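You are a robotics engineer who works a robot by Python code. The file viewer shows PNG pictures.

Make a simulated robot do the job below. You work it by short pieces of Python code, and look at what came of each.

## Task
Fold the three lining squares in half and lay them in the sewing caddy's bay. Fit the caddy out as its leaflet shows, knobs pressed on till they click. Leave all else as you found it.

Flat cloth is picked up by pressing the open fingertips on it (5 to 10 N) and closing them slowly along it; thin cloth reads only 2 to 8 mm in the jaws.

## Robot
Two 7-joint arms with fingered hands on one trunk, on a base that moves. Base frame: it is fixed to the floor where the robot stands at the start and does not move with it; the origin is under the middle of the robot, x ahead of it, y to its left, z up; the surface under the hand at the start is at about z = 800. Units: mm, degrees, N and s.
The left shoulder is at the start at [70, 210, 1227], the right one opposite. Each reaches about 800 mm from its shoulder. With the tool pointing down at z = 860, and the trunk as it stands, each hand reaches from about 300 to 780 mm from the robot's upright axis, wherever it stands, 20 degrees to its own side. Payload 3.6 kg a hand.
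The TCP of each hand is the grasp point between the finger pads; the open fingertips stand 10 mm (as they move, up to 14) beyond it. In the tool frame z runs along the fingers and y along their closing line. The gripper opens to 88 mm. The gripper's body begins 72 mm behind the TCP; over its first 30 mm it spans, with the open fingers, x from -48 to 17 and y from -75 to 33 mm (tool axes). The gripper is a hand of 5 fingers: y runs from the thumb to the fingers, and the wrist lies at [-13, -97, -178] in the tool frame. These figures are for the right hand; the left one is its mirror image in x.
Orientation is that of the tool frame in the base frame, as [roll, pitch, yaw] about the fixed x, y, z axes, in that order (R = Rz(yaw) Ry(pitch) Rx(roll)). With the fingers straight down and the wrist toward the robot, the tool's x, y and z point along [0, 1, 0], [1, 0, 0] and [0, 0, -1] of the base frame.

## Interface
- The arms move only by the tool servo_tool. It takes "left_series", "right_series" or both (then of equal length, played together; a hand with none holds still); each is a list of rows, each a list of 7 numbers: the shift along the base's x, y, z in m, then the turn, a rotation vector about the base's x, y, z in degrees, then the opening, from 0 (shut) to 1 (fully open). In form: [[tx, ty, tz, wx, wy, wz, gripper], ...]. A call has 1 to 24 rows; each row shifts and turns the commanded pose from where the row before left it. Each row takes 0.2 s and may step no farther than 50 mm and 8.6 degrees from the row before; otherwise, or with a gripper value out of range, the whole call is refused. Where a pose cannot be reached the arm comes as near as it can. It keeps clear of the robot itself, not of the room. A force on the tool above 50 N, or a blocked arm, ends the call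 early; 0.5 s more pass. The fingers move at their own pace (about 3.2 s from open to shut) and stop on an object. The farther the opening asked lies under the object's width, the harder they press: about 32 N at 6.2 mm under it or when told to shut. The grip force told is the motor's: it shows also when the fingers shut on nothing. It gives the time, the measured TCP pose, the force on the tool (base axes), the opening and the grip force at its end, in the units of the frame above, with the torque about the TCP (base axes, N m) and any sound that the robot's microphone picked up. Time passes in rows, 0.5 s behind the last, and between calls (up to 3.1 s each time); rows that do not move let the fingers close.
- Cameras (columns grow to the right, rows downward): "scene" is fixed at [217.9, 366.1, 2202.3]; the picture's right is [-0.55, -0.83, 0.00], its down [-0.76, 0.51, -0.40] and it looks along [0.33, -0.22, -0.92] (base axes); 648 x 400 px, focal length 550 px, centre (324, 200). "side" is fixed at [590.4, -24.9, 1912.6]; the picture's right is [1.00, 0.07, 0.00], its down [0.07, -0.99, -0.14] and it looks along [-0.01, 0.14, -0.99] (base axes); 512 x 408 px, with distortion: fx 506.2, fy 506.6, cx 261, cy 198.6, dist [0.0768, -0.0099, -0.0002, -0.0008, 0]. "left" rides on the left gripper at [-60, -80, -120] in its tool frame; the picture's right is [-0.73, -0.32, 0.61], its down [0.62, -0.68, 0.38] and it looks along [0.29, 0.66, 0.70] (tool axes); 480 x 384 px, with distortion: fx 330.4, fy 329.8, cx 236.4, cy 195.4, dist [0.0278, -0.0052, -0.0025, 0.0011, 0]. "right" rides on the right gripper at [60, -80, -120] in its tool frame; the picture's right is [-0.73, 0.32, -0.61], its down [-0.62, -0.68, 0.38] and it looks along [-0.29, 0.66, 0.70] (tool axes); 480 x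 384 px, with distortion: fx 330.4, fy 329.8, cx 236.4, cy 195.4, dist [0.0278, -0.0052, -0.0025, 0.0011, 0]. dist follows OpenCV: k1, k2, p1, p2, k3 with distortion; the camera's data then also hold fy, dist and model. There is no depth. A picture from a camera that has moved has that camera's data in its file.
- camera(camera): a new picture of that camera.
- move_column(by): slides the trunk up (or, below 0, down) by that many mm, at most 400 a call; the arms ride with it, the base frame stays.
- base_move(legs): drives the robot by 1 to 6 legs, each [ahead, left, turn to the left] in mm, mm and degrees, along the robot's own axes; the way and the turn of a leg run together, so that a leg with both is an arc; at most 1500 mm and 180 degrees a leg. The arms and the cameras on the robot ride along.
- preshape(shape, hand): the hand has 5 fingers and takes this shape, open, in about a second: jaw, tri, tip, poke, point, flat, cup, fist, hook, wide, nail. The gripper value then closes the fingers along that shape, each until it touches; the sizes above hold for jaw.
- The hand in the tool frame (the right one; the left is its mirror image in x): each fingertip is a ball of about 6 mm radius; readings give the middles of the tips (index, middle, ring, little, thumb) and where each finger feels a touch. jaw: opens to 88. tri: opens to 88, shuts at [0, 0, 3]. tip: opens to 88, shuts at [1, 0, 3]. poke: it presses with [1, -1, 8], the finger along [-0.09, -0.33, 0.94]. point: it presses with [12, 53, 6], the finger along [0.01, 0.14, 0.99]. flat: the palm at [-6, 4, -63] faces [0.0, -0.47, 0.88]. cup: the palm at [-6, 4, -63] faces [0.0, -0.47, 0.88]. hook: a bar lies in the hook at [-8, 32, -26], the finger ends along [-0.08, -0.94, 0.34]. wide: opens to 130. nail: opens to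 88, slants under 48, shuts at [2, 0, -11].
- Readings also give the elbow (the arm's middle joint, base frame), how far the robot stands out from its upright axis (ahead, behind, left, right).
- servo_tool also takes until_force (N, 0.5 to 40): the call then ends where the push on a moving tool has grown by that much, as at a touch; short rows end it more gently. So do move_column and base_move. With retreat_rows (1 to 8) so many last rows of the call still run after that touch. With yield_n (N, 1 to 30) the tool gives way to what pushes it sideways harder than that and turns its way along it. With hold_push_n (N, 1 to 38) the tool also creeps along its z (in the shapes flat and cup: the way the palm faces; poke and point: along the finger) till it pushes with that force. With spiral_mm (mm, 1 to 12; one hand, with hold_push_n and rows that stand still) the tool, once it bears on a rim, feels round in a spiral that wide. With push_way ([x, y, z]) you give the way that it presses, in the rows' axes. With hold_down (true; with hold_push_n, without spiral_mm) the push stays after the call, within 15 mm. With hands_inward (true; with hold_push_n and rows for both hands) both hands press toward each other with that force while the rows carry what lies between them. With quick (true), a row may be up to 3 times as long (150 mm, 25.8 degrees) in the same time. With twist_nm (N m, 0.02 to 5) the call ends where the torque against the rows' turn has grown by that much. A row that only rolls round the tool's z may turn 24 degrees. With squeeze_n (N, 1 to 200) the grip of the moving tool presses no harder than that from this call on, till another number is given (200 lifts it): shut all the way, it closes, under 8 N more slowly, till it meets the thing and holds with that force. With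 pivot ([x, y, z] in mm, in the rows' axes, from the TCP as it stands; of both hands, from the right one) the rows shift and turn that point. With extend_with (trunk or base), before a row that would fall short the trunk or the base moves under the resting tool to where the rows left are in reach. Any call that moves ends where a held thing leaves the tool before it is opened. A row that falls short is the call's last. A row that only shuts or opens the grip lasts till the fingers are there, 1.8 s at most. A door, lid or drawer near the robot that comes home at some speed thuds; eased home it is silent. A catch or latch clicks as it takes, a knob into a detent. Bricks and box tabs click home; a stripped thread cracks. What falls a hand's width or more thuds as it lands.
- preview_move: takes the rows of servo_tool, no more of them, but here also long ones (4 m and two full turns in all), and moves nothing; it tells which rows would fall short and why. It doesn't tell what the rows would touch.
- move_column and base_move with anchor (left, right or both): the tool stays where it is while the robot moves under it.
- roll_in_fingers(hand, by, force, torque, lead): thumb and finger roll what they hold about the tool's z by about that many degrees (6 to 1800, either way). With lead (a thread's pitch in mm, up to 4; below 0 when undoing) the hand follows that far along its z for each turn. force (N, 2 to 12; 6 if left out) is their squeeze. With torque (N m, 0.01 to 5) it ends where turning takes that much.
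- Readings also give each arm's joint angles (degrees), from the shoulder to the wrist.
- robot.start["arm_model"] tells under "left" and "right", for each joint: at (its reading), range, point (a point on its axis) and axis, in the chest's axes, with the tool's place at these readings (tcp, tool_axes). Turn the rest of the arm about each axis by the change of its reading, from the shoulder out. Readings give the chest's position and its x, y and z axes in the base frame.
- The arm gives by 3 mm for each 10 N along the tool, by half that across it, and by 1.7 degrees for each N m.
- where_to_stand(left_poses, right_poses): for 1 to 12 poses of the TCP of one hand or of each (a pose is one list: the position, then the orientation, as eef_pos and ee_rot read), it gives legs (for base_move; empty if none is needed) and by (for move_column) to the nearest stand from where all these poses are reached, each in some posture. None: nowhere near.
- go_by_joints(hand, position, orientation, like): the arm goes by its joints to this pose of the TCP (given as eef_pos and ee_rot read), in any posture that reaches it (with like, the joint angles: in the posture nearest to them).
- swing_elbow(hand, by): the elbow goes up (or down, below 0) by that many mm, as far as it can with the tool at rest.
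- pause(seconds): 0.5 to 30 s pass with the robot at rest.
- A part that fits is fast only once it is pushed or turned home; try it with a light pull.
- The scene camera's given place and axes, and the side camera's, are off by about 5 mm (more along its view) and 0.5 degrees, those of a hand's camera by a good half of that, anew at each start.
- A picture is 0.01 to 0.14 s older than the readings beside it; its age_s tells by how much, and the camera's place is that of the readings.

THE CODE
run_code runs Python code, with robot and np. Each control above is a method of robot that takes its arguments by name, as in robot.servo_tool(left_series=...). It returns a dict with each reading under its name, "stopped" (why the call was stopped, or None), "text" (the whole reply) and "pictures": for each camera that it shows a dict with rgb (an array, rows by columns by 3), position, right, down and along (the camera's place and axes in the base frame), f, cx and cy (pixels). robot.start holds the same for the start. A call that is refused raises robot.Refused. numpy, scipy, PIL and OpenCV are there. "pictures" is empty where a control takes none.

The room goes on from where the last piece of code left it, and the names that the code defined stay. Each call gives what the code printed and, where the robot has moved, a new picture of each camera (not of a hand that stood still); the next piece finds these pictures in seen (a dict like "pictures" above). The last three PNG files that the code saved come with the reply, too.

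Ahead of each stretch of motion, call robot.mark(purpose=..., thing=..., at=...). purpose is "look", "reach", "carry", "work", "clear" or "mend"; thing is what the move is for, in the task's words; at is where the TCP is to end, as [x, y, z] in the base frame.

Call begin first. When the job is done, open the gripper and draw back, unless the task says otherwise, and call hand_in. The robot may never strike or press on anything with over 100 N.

Request:
begin()

```text
The code runs in /workdir/runs/start0.
time_s: 0.0
left_eef_pos: [392.4, 266.2, 986.9]
left_ee_rot: [-179.9, 0.1, 90.0]
left_force: [0.0, 0.0, 0.0]
left_moment: [0.0, 0.0, 0.0]
left_gripper_width: 87.6
left_grip_force: 0.2
left_shape: jaw
left_fingertips: [[-5.3, 49.6, 3.2], [9.2, 49.7, 2.9], [22.9, 49.7, 0.1], [35.8, 48.5, -15.7], [-0.4, -50.8, 0.8]]
left_joint angles: [8.0, 75.5, -18.7, 144.0, 41.9, -75.4, 59.2]
left_elbow: [109.0, 505.0, 1146.0]
right_eef_pos: [568.4, -9.7, 987.0]
right_ee_rot: [-180.0, 0.1, 90.1]
right_force: [0.0, 0.0, 0.0]
right_moment: [0.0, 0.0, 0.0]
right_gripper_width: 87.6
right_grip_force: 0.0
right_shape: jaw
right_fingertips: [[4.8, 49.0, 1.9], [-9.5, 50.2, 2.8], [-23.5, 50.2, 0.0], [-35.6, 47.8, -15.5], [-0.3, -50.2, 0.8]]
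right_joint angles: [95.9, 19.3, -108.4, 95.7, 55.0, -67.5, 88.5]
right_elbow: [368.0, -286.0, 1249.0]
trunk travel left (down, up): [-763.0, 177.0]
robot x, y, heading: [3.8, 0.1, 0.0]
stands out: [630.0, 270.0, 580.0, 350.0]
chest position: [3.1, 1.3, 1227.0]
chest axes: [[1.0, 0.0, -0.0025], [0.0, 1.0, -0.0011], [0.0025, 0.0011, 1.0]]
at 0 s; pictures: scene, right, left, side
```

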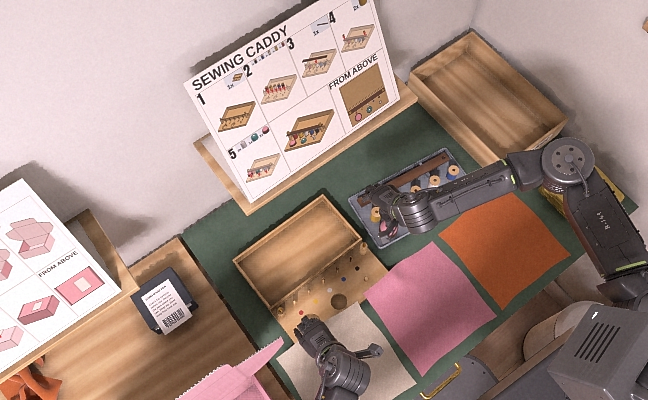

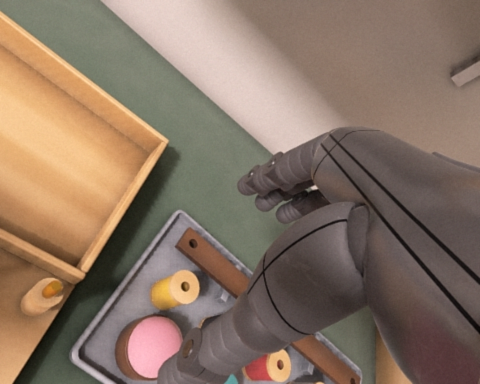

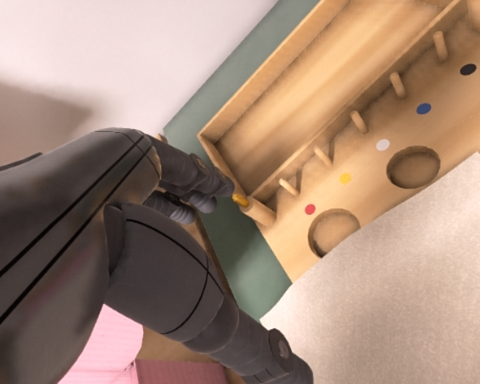

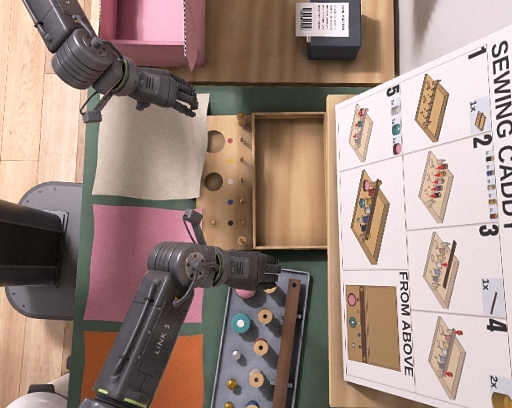

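```python
from PIL import Image
import cv2, os
print(robot.start.keys())
P=robot.start['pictures']
for k,v in P.items():
    print(k,{a:(b if a!='rgb' else b.shape) for a,b in v.items()})
def crop(pic,box,s,name,rot=0):
    im=Image.fromarray(pic['rgb'] if isinstance(pic,dict) else pic).crop(box)
    im=im.resize((int(im.width*s),int(im.height*s)),Image.LANCZOS)
    if rot: im=im.rotate(rot,expand=True)
    im.save(name)
crop(P['side'],(320,20,512,408),4,'a.png',90)
crop(P['scene'],(170,0,420,220),5,'b.png')
crop(P['side'],(180,90,340,408),4,'c.png')
print(robot.start['arm_model'])
print(os.listdir('.'))
```

```text
dict_keys(['stopped', 'text', 'time_s', 'left_eef_pos', 'left_ee_rot', 'left_force', 'left_moment', 'left_gripper_width', 'left_grip_force', 'left_shape', 'left_fingertips', 'left_joint angles', 'left_elbow', 'right_eef_pos', 'right_ee_rot', 'right_force', 'right_moment', 'right_gripper_width', 'right_grip_force', 'right_shape', 'right_fingertips', 'right_joint angles', 'right_elbow', 'trunk travel left (down, up)', 'robot x, y, heading', 'stands out', 'chest position', 'chest axes', 'pictures', 'arm_model'])
scene {'position': array([ 217.9,  366.1, 2202.3]), 'right': array([-0.5546, -0.8321,  0.    ]), 'down': array([-0.762 ,  0.5078, -0.4018]), 'along': array([ 0.3343, -0.2228, -0.9157]), 'f': 549.5, 'cx': 324.0, 'cy': 200.0, 'age_s': 0.037, 'rgb': (400, 648, 3)}
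right {'position': array([ 488.7,   50.2, 1107.5]), 'right': array([ 0.324 , -0.7243,  0.6086]), 'down': array([-0.6804, -0.6254, -0.3821]), 'along': array([ 0.6575, -0.2903, -0.6954]), 'f': 330.4, 'cx': 236.4, 'cy': 195.4, 'fy': 329.8, 'dist': array([ 0.0278, -0.0052, -0.0025,  0.0011,  0.    ]), 'model': 'radial', 'age_s': 0.029, 'rgb': (384, 480, 3)}
left {'position': array([ 312.5,  206.7, 1107.3]), 'right': array([-0.3228, -0.7275, -0.6055]), 'down': array([-0.6821,  0.6223, -0.3841]), 'along': array([ 0.6562,  0.2891, -0.697 ]), 'f': 330.4, 'cx': 236.4, 'cy': 195.4, 'fy': 329.8, 'dist': array([ 0.0278, -0.0052, -0.0025,  0.0011,  0.    ]), 'model': 'radial', 'age_s': 0.032, 'rgb': (384, 480, 3)}
side {'position': array([ 590.4,  -24.9, 1912.6]), 'right': array([0.9977, 0.068 , 0.    ]), 'down': array([ 0.0673, -0.9877, -0.1411]), 'along': array([-0.0096,  0.1408, -0.99  ]), 'f': 506.2, 'cx': 261.0, 'cy': 198.6, 'fy': 506.6, 'dist': array([ 0.0768, -0.0099, -0.0002, -0.0008,  0.    ]), 'model': 'radial', 'age_s': 0.047, 'rgb': (408, 512, 3)}
{'left': {'at': [8.03, 75.5, -18.71, 144.0, 41.87, -75.35, 59.17], 'range': [[-66.0, 170.0], [-23.0, 147.0], [-147.0, 147.0], [2.0, 144.0], [-164.0, 164.0], [-81.0, 81.0], [-172.0, 172.0]], 'point': [[66.9, 141.0, 0.5], [66.9, 208.9, 0.5], [70.2, 298.1, -22.2], [106.4, 503.7, -80.2], [181.2, 441.0, -79.3], [289.8, 276.5, -59.9], [323.1, 276.5, -103.7]], 'axis': [[0.0, -1.0, -0.0011], [0.9898, -0.0002, 0.1421], [-0.0356, -0.9684, 0.2468], [-0.1871, -0.2361, -0.9535], [-0.5482, 0.8306, -0.098], [-0.6834, -0.5125, -0.5199], [-0.605, -0.0009, 0.7962]], 'slides': [False, False, False, False, False, False, False], 'tcp': [387.4, 264.1, -237.4], 'tool_axes': [[-0.0005, 1.0, 0.0007], [1.0, 0.0005, 0.004], [0.004, 0.0007, -1.0]]}, 'right':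 {'at': [95.92, 19.29, -108.43, 95.74, 55.01, -67.54, 88.49], 'range': [[-66.0, 170.0], [-23.0, 147.0], [-147.0, 147.0], [2.0, 144.0], [-164.0, 164.0], [-81.0, 81.0], [-172.0, 172.0]], 'point': [[66.9, -143.7, 0.2], [66.9, -211.6, 0.1], [153.3, -242.0, 9.2], [364.9, -286.9, 22.4], [416.4, -207.7, -2.5], [465.7, -24.7, -59.7], [499.1, -24.6, -103.4]], 'axis': [[0.0, -1.0, -0.0011], [0.1056, 0.0011, -0.9944], [0.9386, -0.3304, 0.0993], [0.0037, 0.2973, 0.9548], [0.2494, 0.9243, -0.2888], [0.7955, -0.0255, 0.6054], [0.6056, 0.0013, -0.7957]], 'slides': [False, False, False, False, False, False, False], 'tcp': [563.5, -11.9, -237.0], 'tool_axes': [[-0.0014, 1.0, 0.0006], [1.0, 0.0014, 0.0048], [0.0048, 0.0006, -1.0]]}}
['now.json', '.link', '.new', 'a.png', '.mark', 'c.png', '.shown', 'printed.txt', 'pics', 'b.png']
at 0 s; pictures: a.png, b.png, c.png
```

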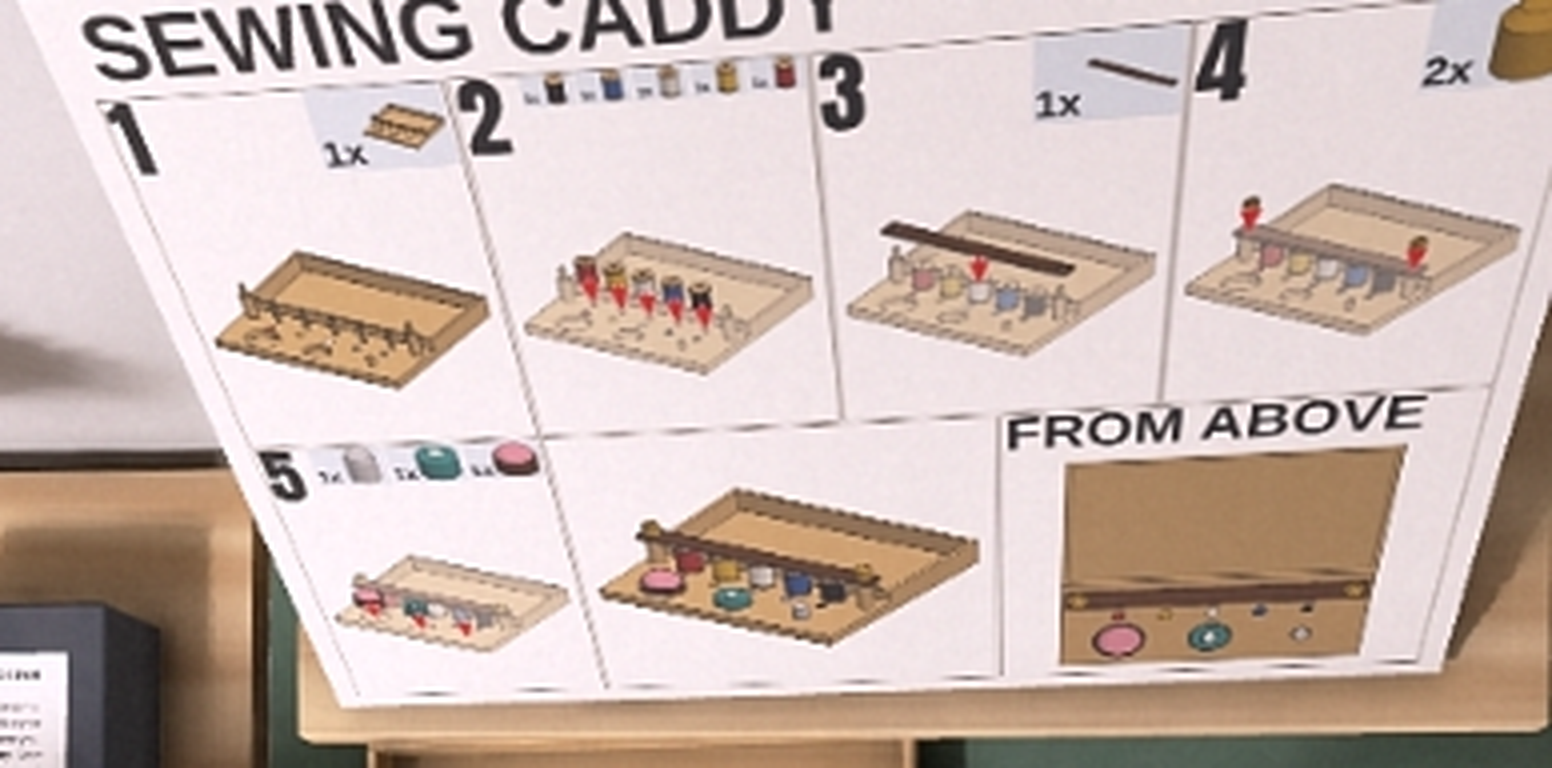

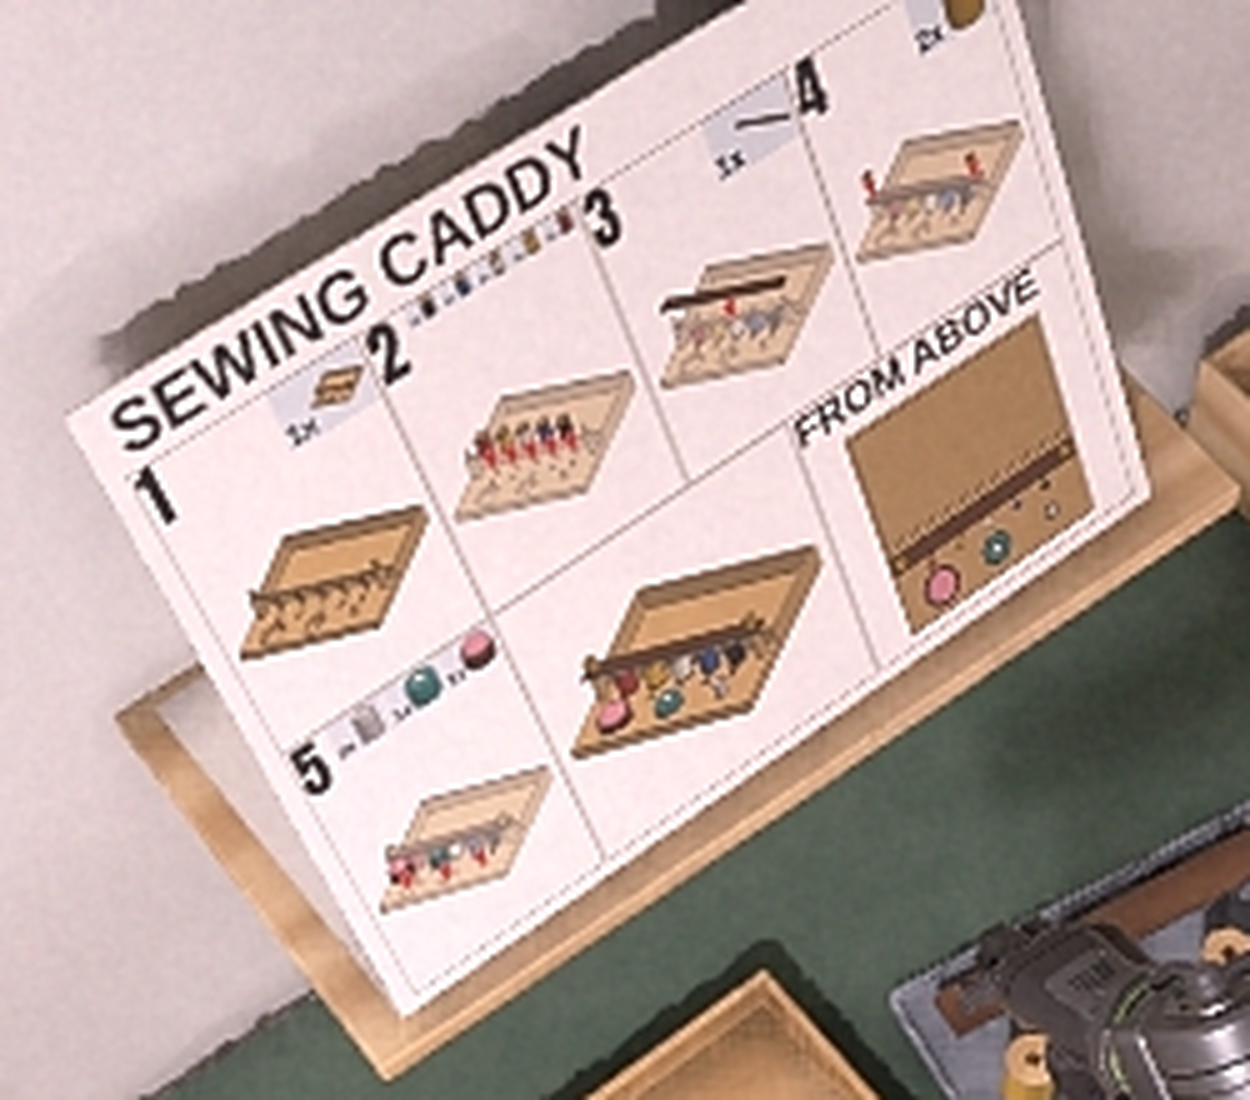

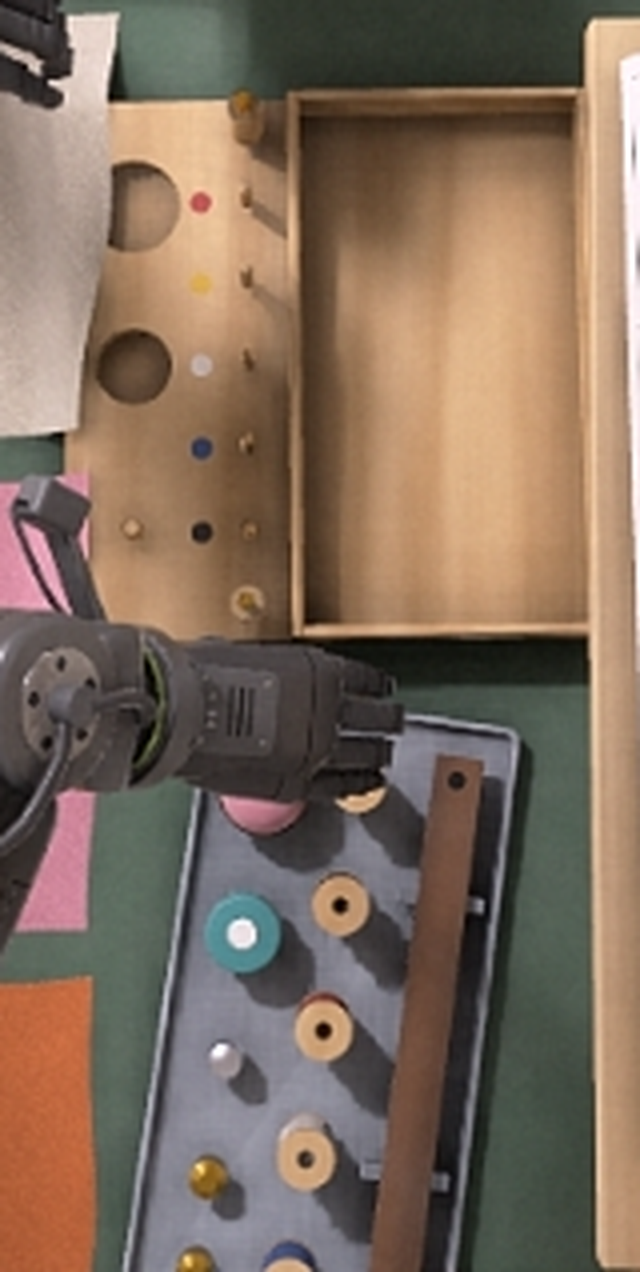

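```python
from scipy.spatial.transform import Rotation as Rot
from PIL import ImageDraw
np.set_printoptions(precision=1,suppress=True,linewidth=160)
def Kd(p):
    K=np.array([[p['f'],0,p['cx']],[0,p.get('fy',p['f']),p['cy']],[0,0,1.]])
    return K,np.array(p.get('dist',np.zeros(5)),float)
def Rm(p):
    M=np.array([p['right'],p['down'],p['along']],float)
    u,s,vt=np.linalg.svd(M); return u@vt
def ray(p,uv):
    K,d=Kd(p)
    n=cv2.undistortPoints(np.array([[uv]],float),K,d)[0,0]
    v=Rm(p).T@np.array([n[0],n[1],1.]); return np.array(p['position'],float),v/np.linalg.norm(v)
def onz(p,uv,z):
    o,v=ray(p,uv); return o+v*(z-o[2])/v[2]
def proj(p,X):
    K,d=Kd(p); X=np.atleast_2d(np.array(X,float))
    Y=(X-np.array(p['position']))@Rm(p).T
    x=Y[:,0]/Y[:,2]; y=Y[:,1]/Y[:,2]; r2=x*x+y*y
    k=1+d[0]*r2+d[1]*r2**2+d[4]*r2**3
    xd=x*k+2*d[2]*x*y+d[3]*(r2+2*x*x); yd=y*k+d[2]*(r2+2*y*y)+2*d[3]*x*y
    out=np.stack([K[0,0]*xd+K[0,2],K[1,1]*yd+K[1,2]],1)
    out[(Y[:,2]<=1)|(r2>2.5)]=-1e4
    return out
def tri(*obs):
    A=np.zeros((3,3));b=np.zeros(3);rs=[ray(p,uv) for p,uv in obs]
    for o,v in rs:
        M=np.eye(3)-np.outer(v,v);A+=M;b+=M@o
    X=np.linalg.solve(A,b)
    return X,np.array([np.linalg.norm(np.cross(X-o,v)) for o,v in rs])
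def ortho(p,z,xr,yr,s,name=None,grid=50):
    # picture: up = +x, left = +y
    xs=np.arange(xr[1],xr[0],-1/s); ys=np.arange(yr[1],yr[0],-1/s)
    Yg,Xg=np.meshgrid(ys,xs)
    uv=proj(p,np.stack([Xg.ravel(),Yg.ravel(),np.full(Xg.size,z)],1)).astype(np.float32)
    im=cv2.remap(np.ascontiguousarray(p['rgb']),uv[:,0].reshape(Xg.shape),uv[:,1].reshape(Xg.shape),cv2.INTER_CUBIC)
    im=Image.fromarray(im)
    if grid:
        d=ImageDraw.Draw(im,'RGBA')
        for x in range(int(np.ceil(xr[0]/grid)*grid),int(xr[1])+1,grid):
            r=(xr[1]-x)*s; d.line([(0,r),(im.width,r)],fill=(0,255,255,70)); d.text((2,r),str(x),fill=(255,255,0,255))
        for y in range(int(np.ceil(yr[0]/grid)*grid),int(yr[1])+1,grid):
            c=(yr[1]-y)*s; d.line([(c,0),(c,im.height)],fill=(0,255,255,70)); d.text((c+2,2),str(y),fill=(255,255,0,255))
    if name: im.save(name)
    return im
ortho(P['side'],800,(150,850),(-450,450),1.5,'a.png')
ortho(P['scene'],800,(150,850),(-600,450),1.5,'b.png')
r=robot.camera(camera='side'); print(r.keys())
print(np.abs(r['pictures']['side']['rgb'].astype(float)-P['side']['rgb']).mean())
```

```text
dict_keys(['stopped', 'text', 'taken', 'pictures'])
1.4704238791870916
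at 0 s; pictures: a.png, b.png
```

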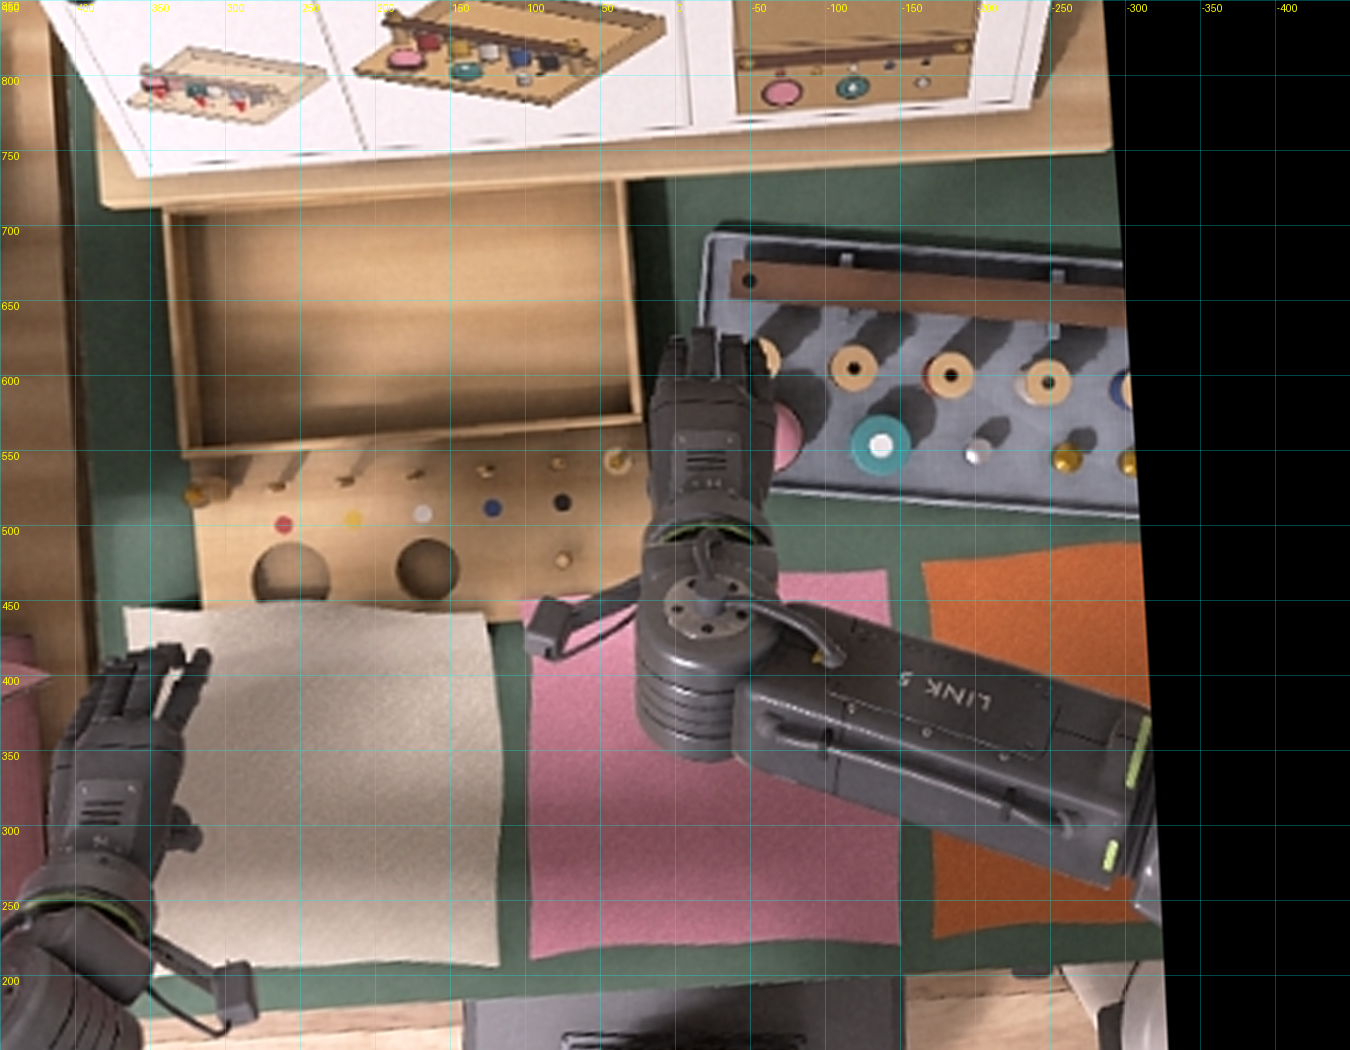

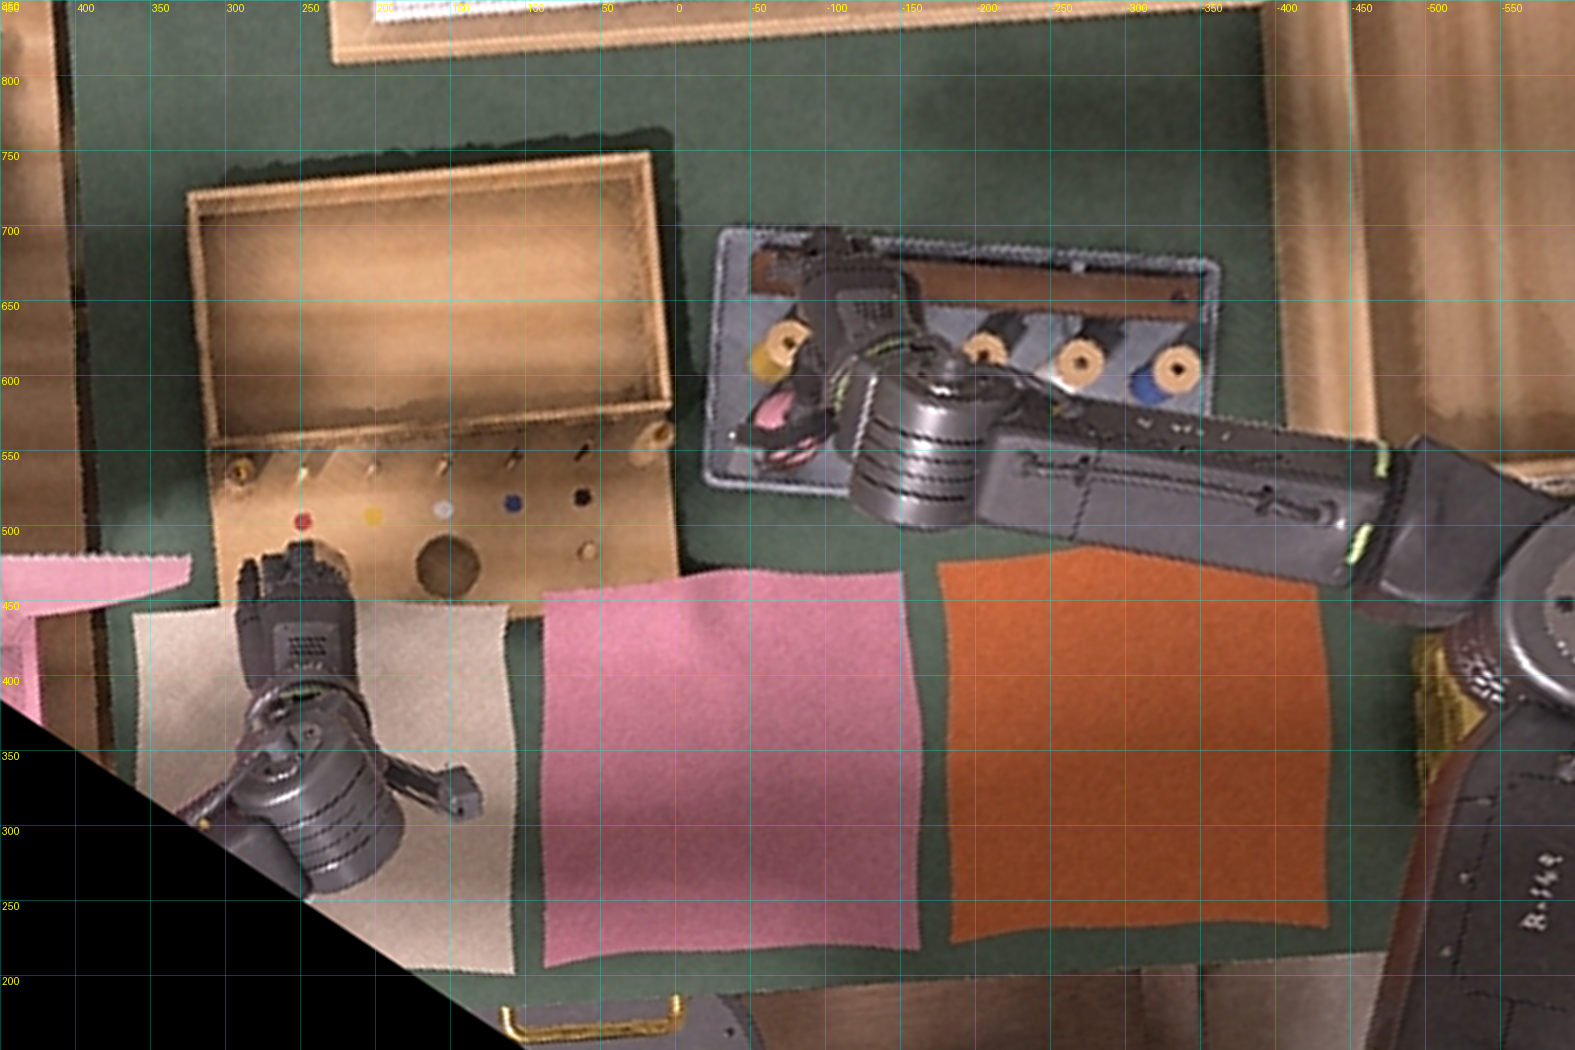

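```python
def avg(cam,n=6):
    ps=[robot.camera(camera=cam)['pictures'][cam] for _ in range(n)]
    p=dict(ps[-1]); p['rgb']=np.mean([q['rgb'].astype(float) for q in ps],0).round().astype(np.uint8); return p
def zoom(p,box,s,name,step=10,pts=None,gamma=1.0):
    rgb=p['rgb'] if isinstance(p,dict) else p
    if gamma!=1: rgb=(255*(rgb/255.)**gamma).astype(np.uint8)
    im=Image.fromarray(rgb).crop(box); im=im.resize((int(im.width*s),int(im.height*s)),Image.BICUBIC)
    d=ImageDraw.Draw(im,'RGBA')
    if step:
        for u in range(int(np.ceil(box[0]/step)*step),box[2],step):
            c=(u-box[0]+.5)*s; d.line([(c,0),(c,im.height)],fill=(0,255,255,45)); d.text((c+1,1),str(u),fill=(255,255,0,255))
        for v in range(int(np.ceil(box[1]/step)*step),box[3],step):
            c=(v-box[1]+.5)*s; d.line([(0,c),(im.width,c)],fill=(0,255,255,45)); d.text((1,c+1),str(v),fill=(255,255,0,255))
    if pts is not None:
        for u,v in pts:
            c=(u-box[0]+.5)*s; r=(v-box[1]+.5)*s; d.line([(c-5,r),(c+5,r)],fill=(0,255,0,255)); d.line([(c,r-5),(c,r+5)],fill=(0,255,0,255))
    if name: im.save(name)
    return im
S0={c:avg(c) for c in ['scene','side','left','right']}
zoom(S0['side'],(180,90,340,270),7,'a.png')
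zoom(S0['scene'],(220,180,400,340),7,'b.png')
zoom(S0['left'],(180,0,480,300),4,'c.png',20)
```

```text
at 0 s; pictures: a.png, b.png, c.png
```

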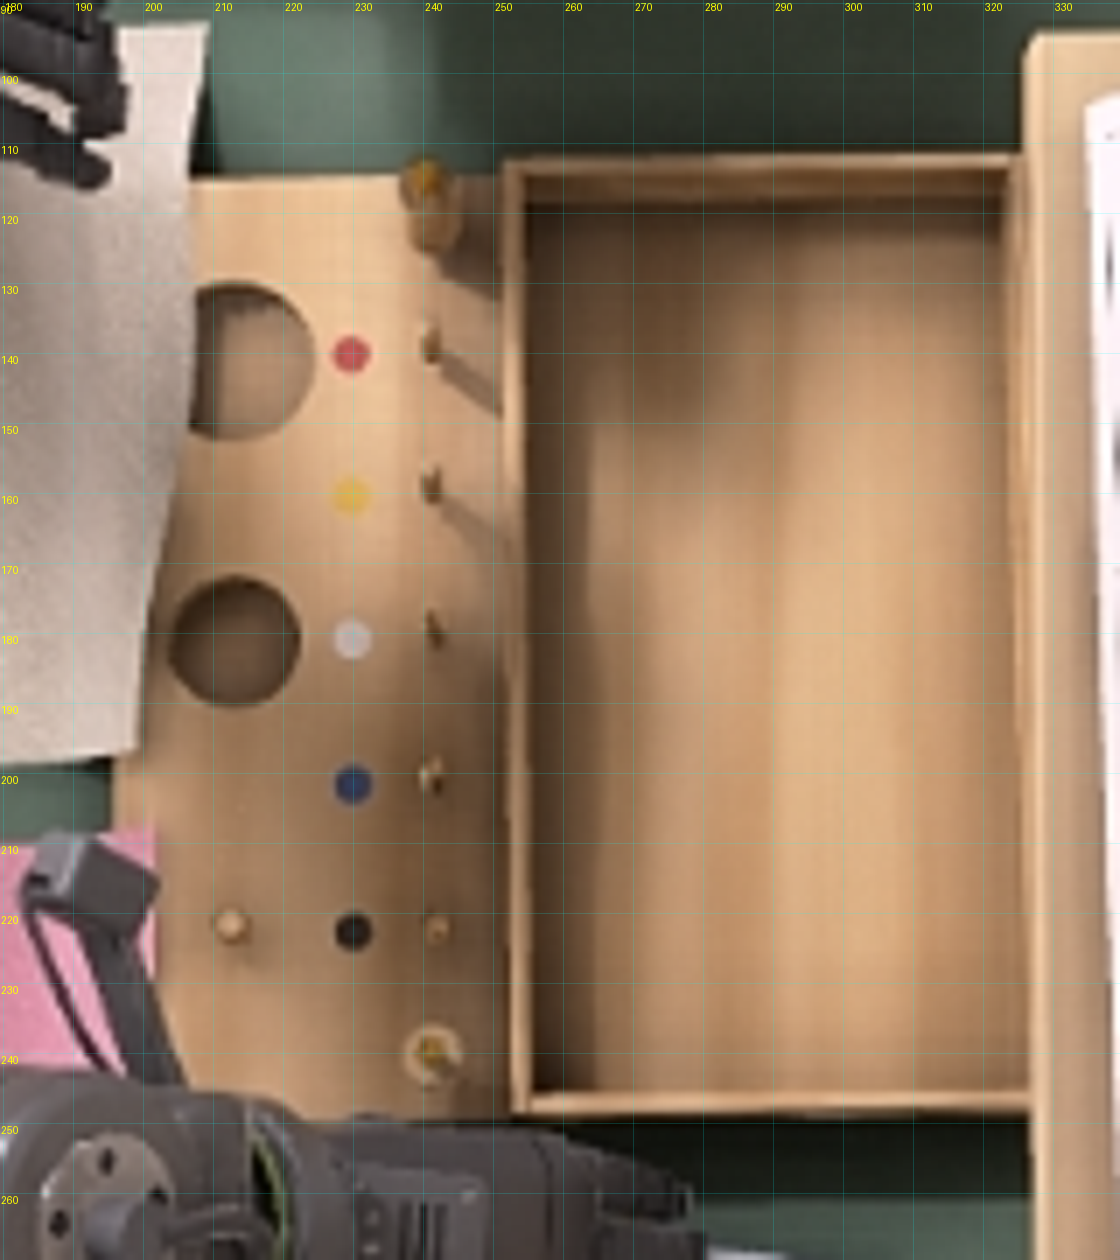

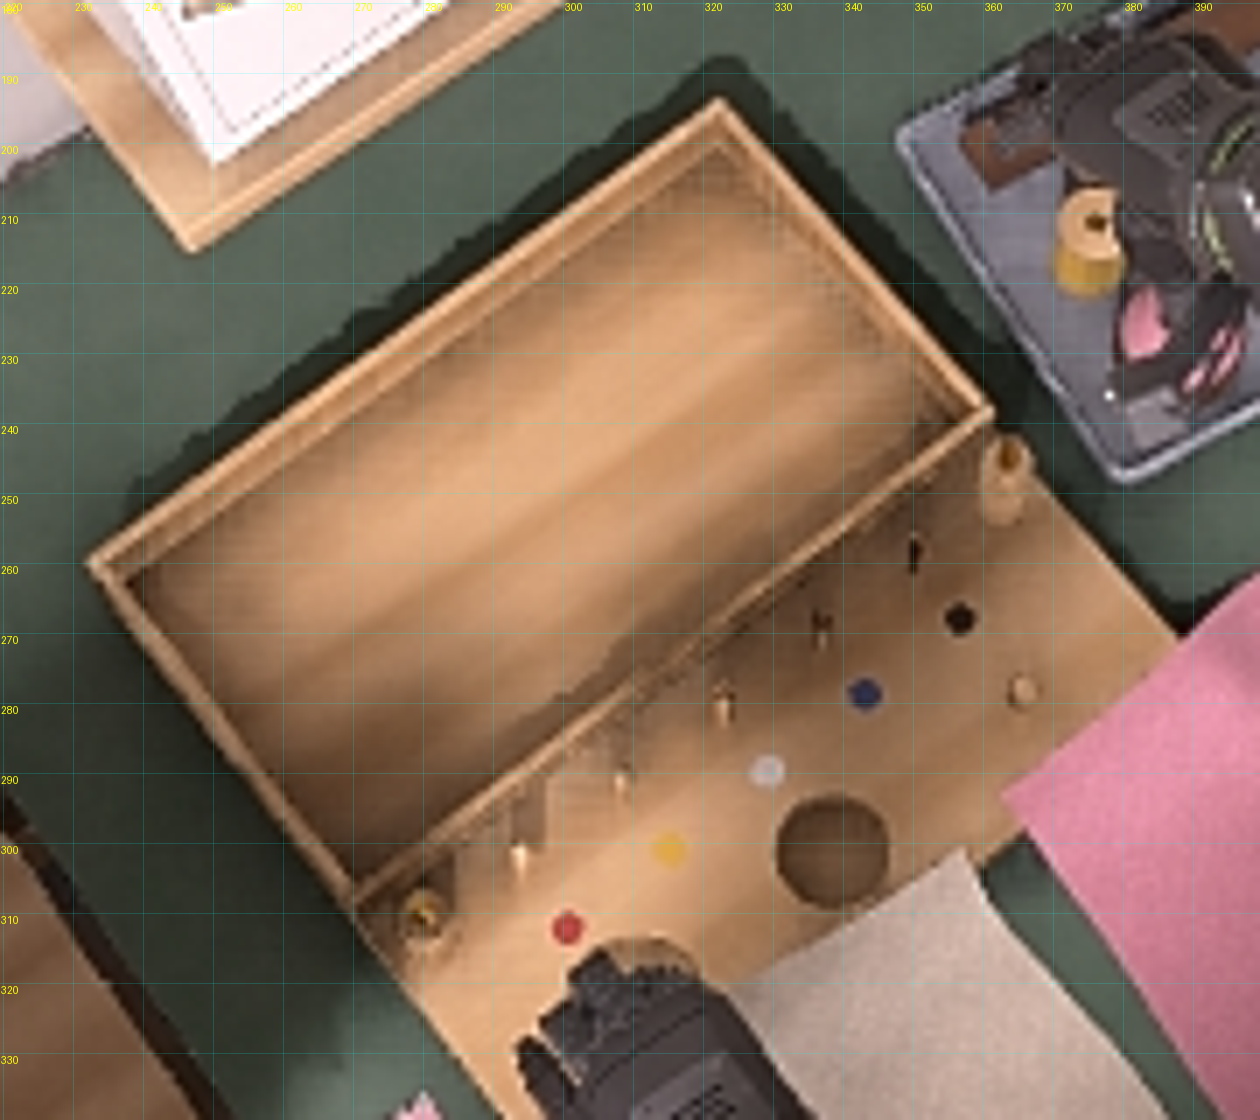

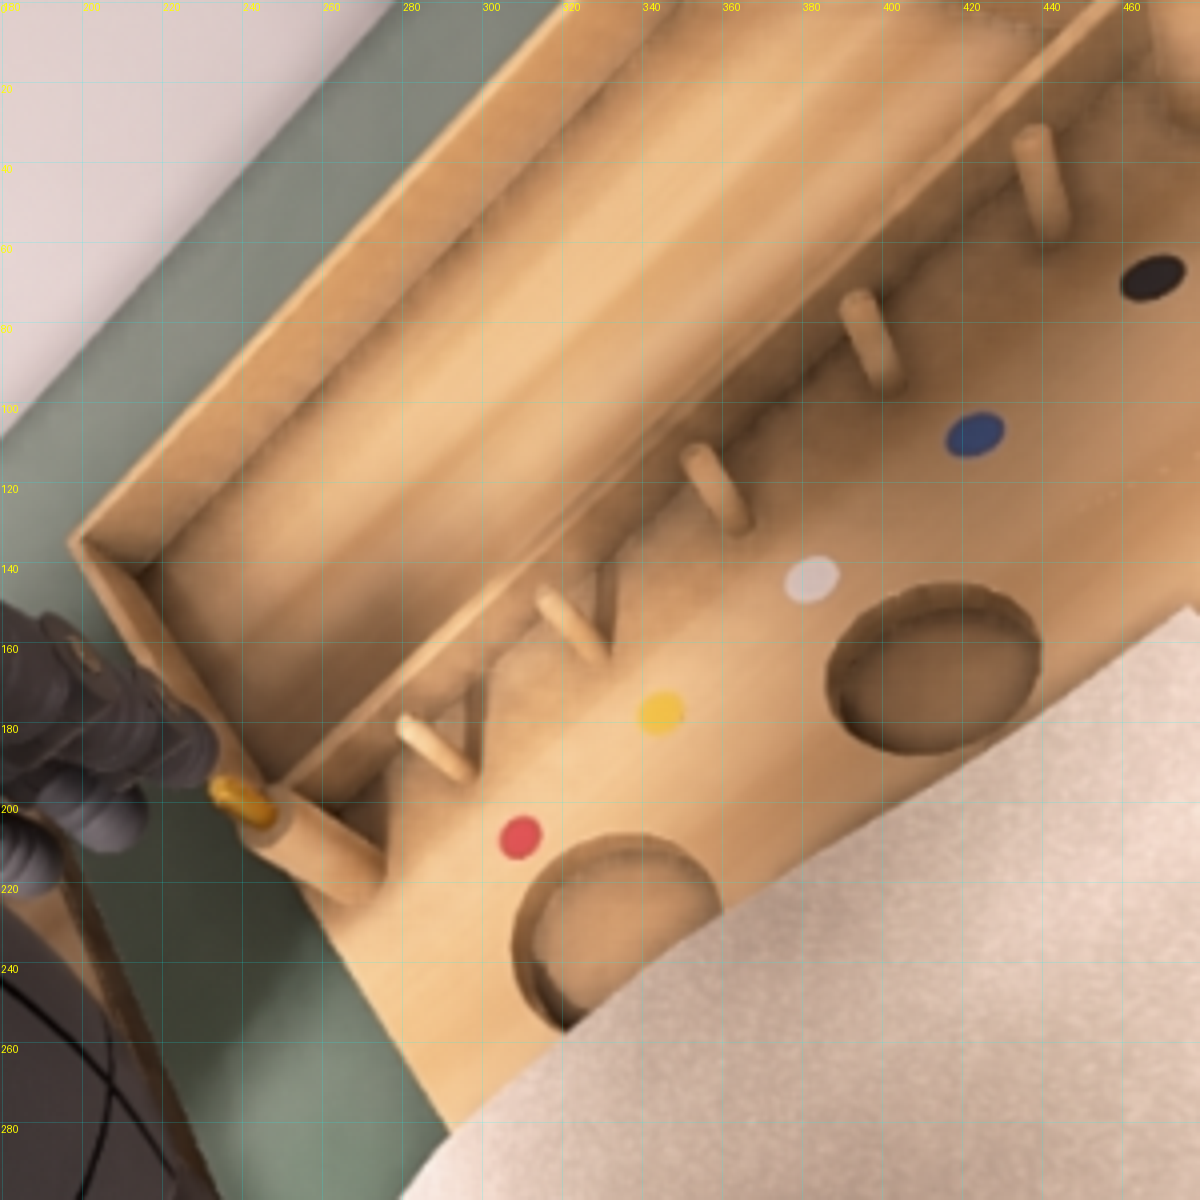

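```python
def zc(box,s,c,r): return (box[0]+c/s-.5, box[1]+r/s-.5)
sd=lambda c,r: zc((180,90),7,c,r); sc=lambda c,r: zc((220,180),7,c,r); lf=lambda c,r: zc((180,0),4,c,r)
OBS={
'red':dict(side=sd(351,354),scene=sc(568,928),left=lf(521,837)),
'yellow':dict(side=sd(351,496),scene=sc(669,850),left=lf(661,713)),
'white':dict(side=sd(352,639),scene=sc(767,771),left=lf(812,580)),
'blue':dict(side=sd(352,784),scene=sc(864,694),left=lf(975,435)),
'black':dict(side=sd(353,931),scene=sc(959,618),left=lf(1153,278)),
'well2':dict(side=sd(234,642),scene=sc(833,851),left=lf(934,668)),
'bayFL':dict(scene=sc(88,563),left=lf(69,541)),
'bayNL':dict(side=sd(504,158),scene=sc(350,905)),
'bayNR':dict(side=sd(514,1113),scene=sc(994,411)),
'shelfL':dict(side=sd(1027,35),scene=sc(191,251)),
'leafL':dict(side=sd(1085,100),scene=sc(217,165)),
'postL':dict(side=sd(425,175),scene=sc(424,912),left=lf(222,789)),
'creamFR':dict(side=sd(137,750),scene=sc(962,850),left=lf(1187,606)),
'pinkFL':dict(side=sd(155,825),scene=sc(1002,797)),
}
for k,o in OBS.items():
    print(k,*tri(*[(S0[c],uv) for c,uv in o.items()]), tri(*[(S0[c],uv) for c,uv in o.items() if c!='left'])[0] if len(o)>2 else '')
zoom(S0['side'],(200,250,330,408),7,'a.png')
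zoom(S0['scene'],(335,130,485,260),8,'b.png')
zoom(S0['right'],(0,180,380,384),4,'c.png',20)
```

```text
red [499.4 254.4 824.5] [2.8 4.5 3.5] [499.7 252.4 826.3]
yellow [503.2 209.  823.8] [2.4 4.9 3.7] [503.2 206.9 826.8]
white [507.6 163.5 822.7] [2.  5.2 3.8] [507.2 161.5 828.7]
blue [511.6 117.8 822.3] [1.7 5.4 3.8] [510.9 116.1 830.3]
black [515.9  71.9 821.5] [1.8 5.4 3.7] [514.8  70.7 831.4]
well2 [470.5 159.8 821.6] [2.5 5.3 3.4] [470.2 158.1 826.5]
bayFL [703.4 328.7 844.4] [2.8 2.8] 
bayNL [544.7 313.3 846.3] [2.4 2.4] 
bayNR [568.5  18.2 851.4] [2.7 2.7] 
shelfL [ 673.9  261.  1126.7] [2.5 2.5] 
leafL [ 686.5  241.5 1142.1] [1.9 1.9] 
postL [520.9 296.5 885.2] [4.1 4.6 3.9] [521.8 295.4 878.4]
creamFR [444.4 122.6 829.3] [2.5 6.1 3.8] [443.8 120.8 834. ]
pinkFL [451.4  97.9 835.2] [4.2 4.2]
at 0 s; pictures: a.png, b.png, c.png
```

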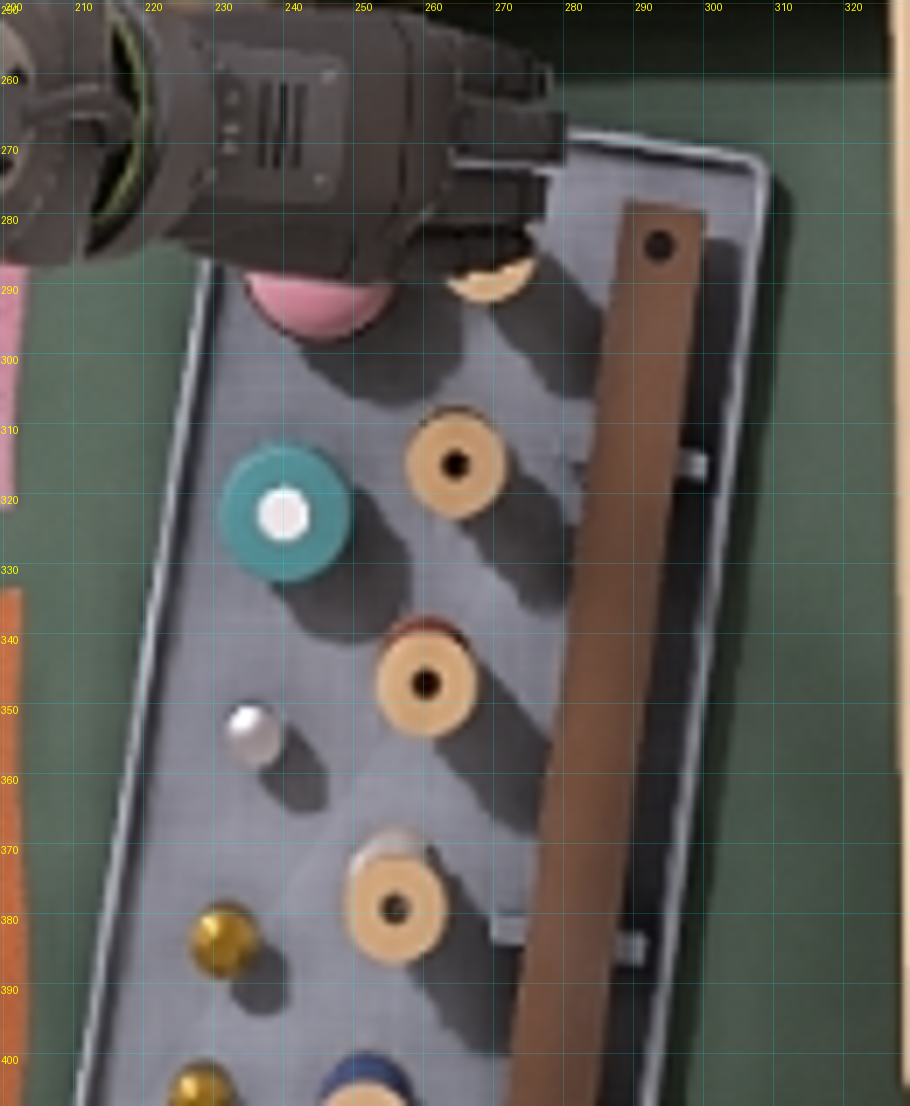

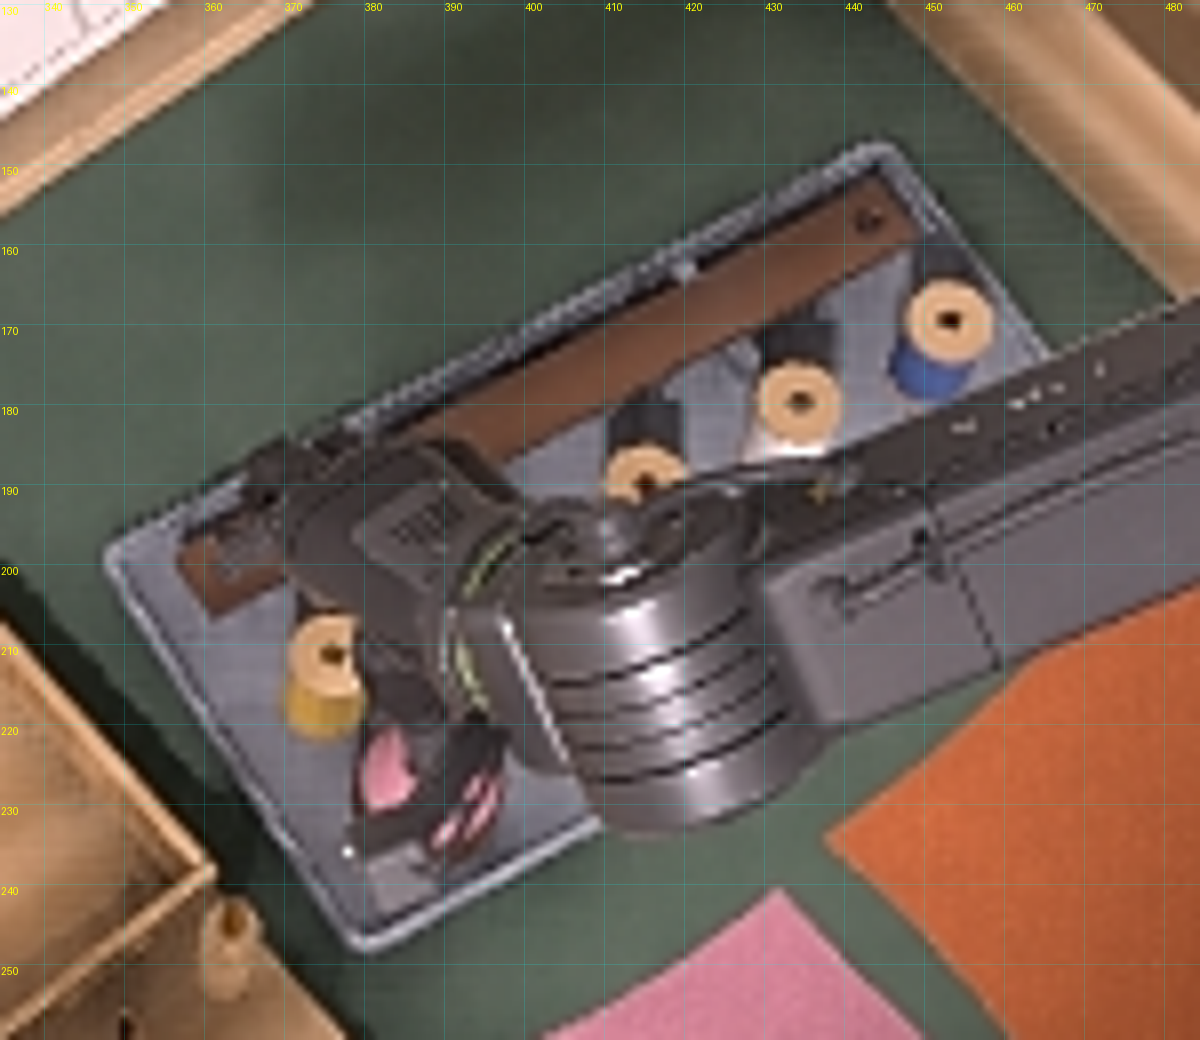

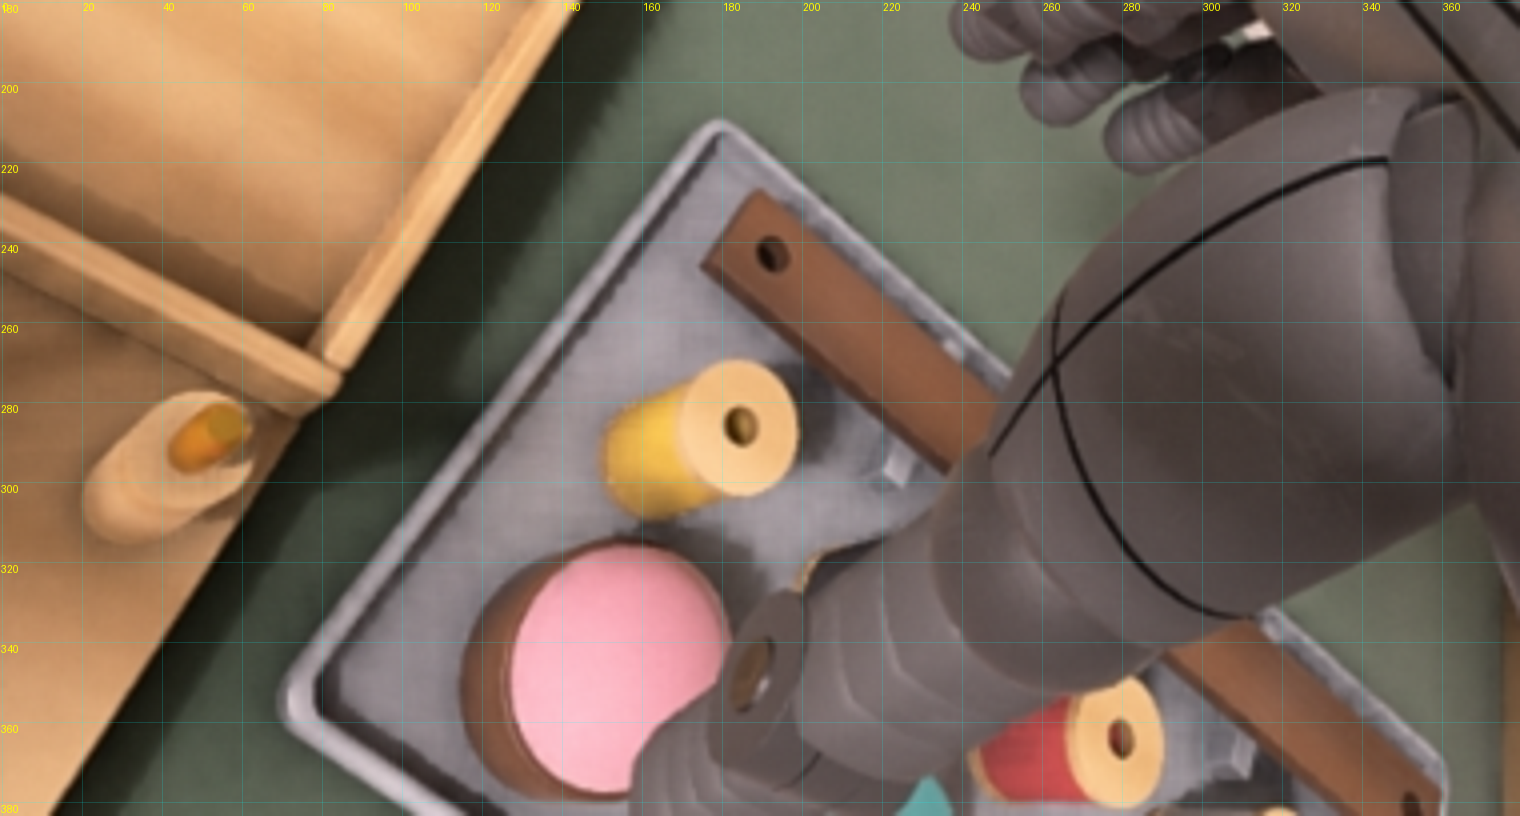

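```python
zoom(S0['side'],(0,0,260,408),3.5,'a.png',20,gamma=0.7)
zoom(S0['scene'],(380,120,648,400),4.5,'b.png',20,gamma=0.7)
zoom(S0['scene'],(0,160,380,400),4,'c.png',20,gamma=0.8)
```

```text
at 0 s; pictures: a.png, b.png, c.png
```

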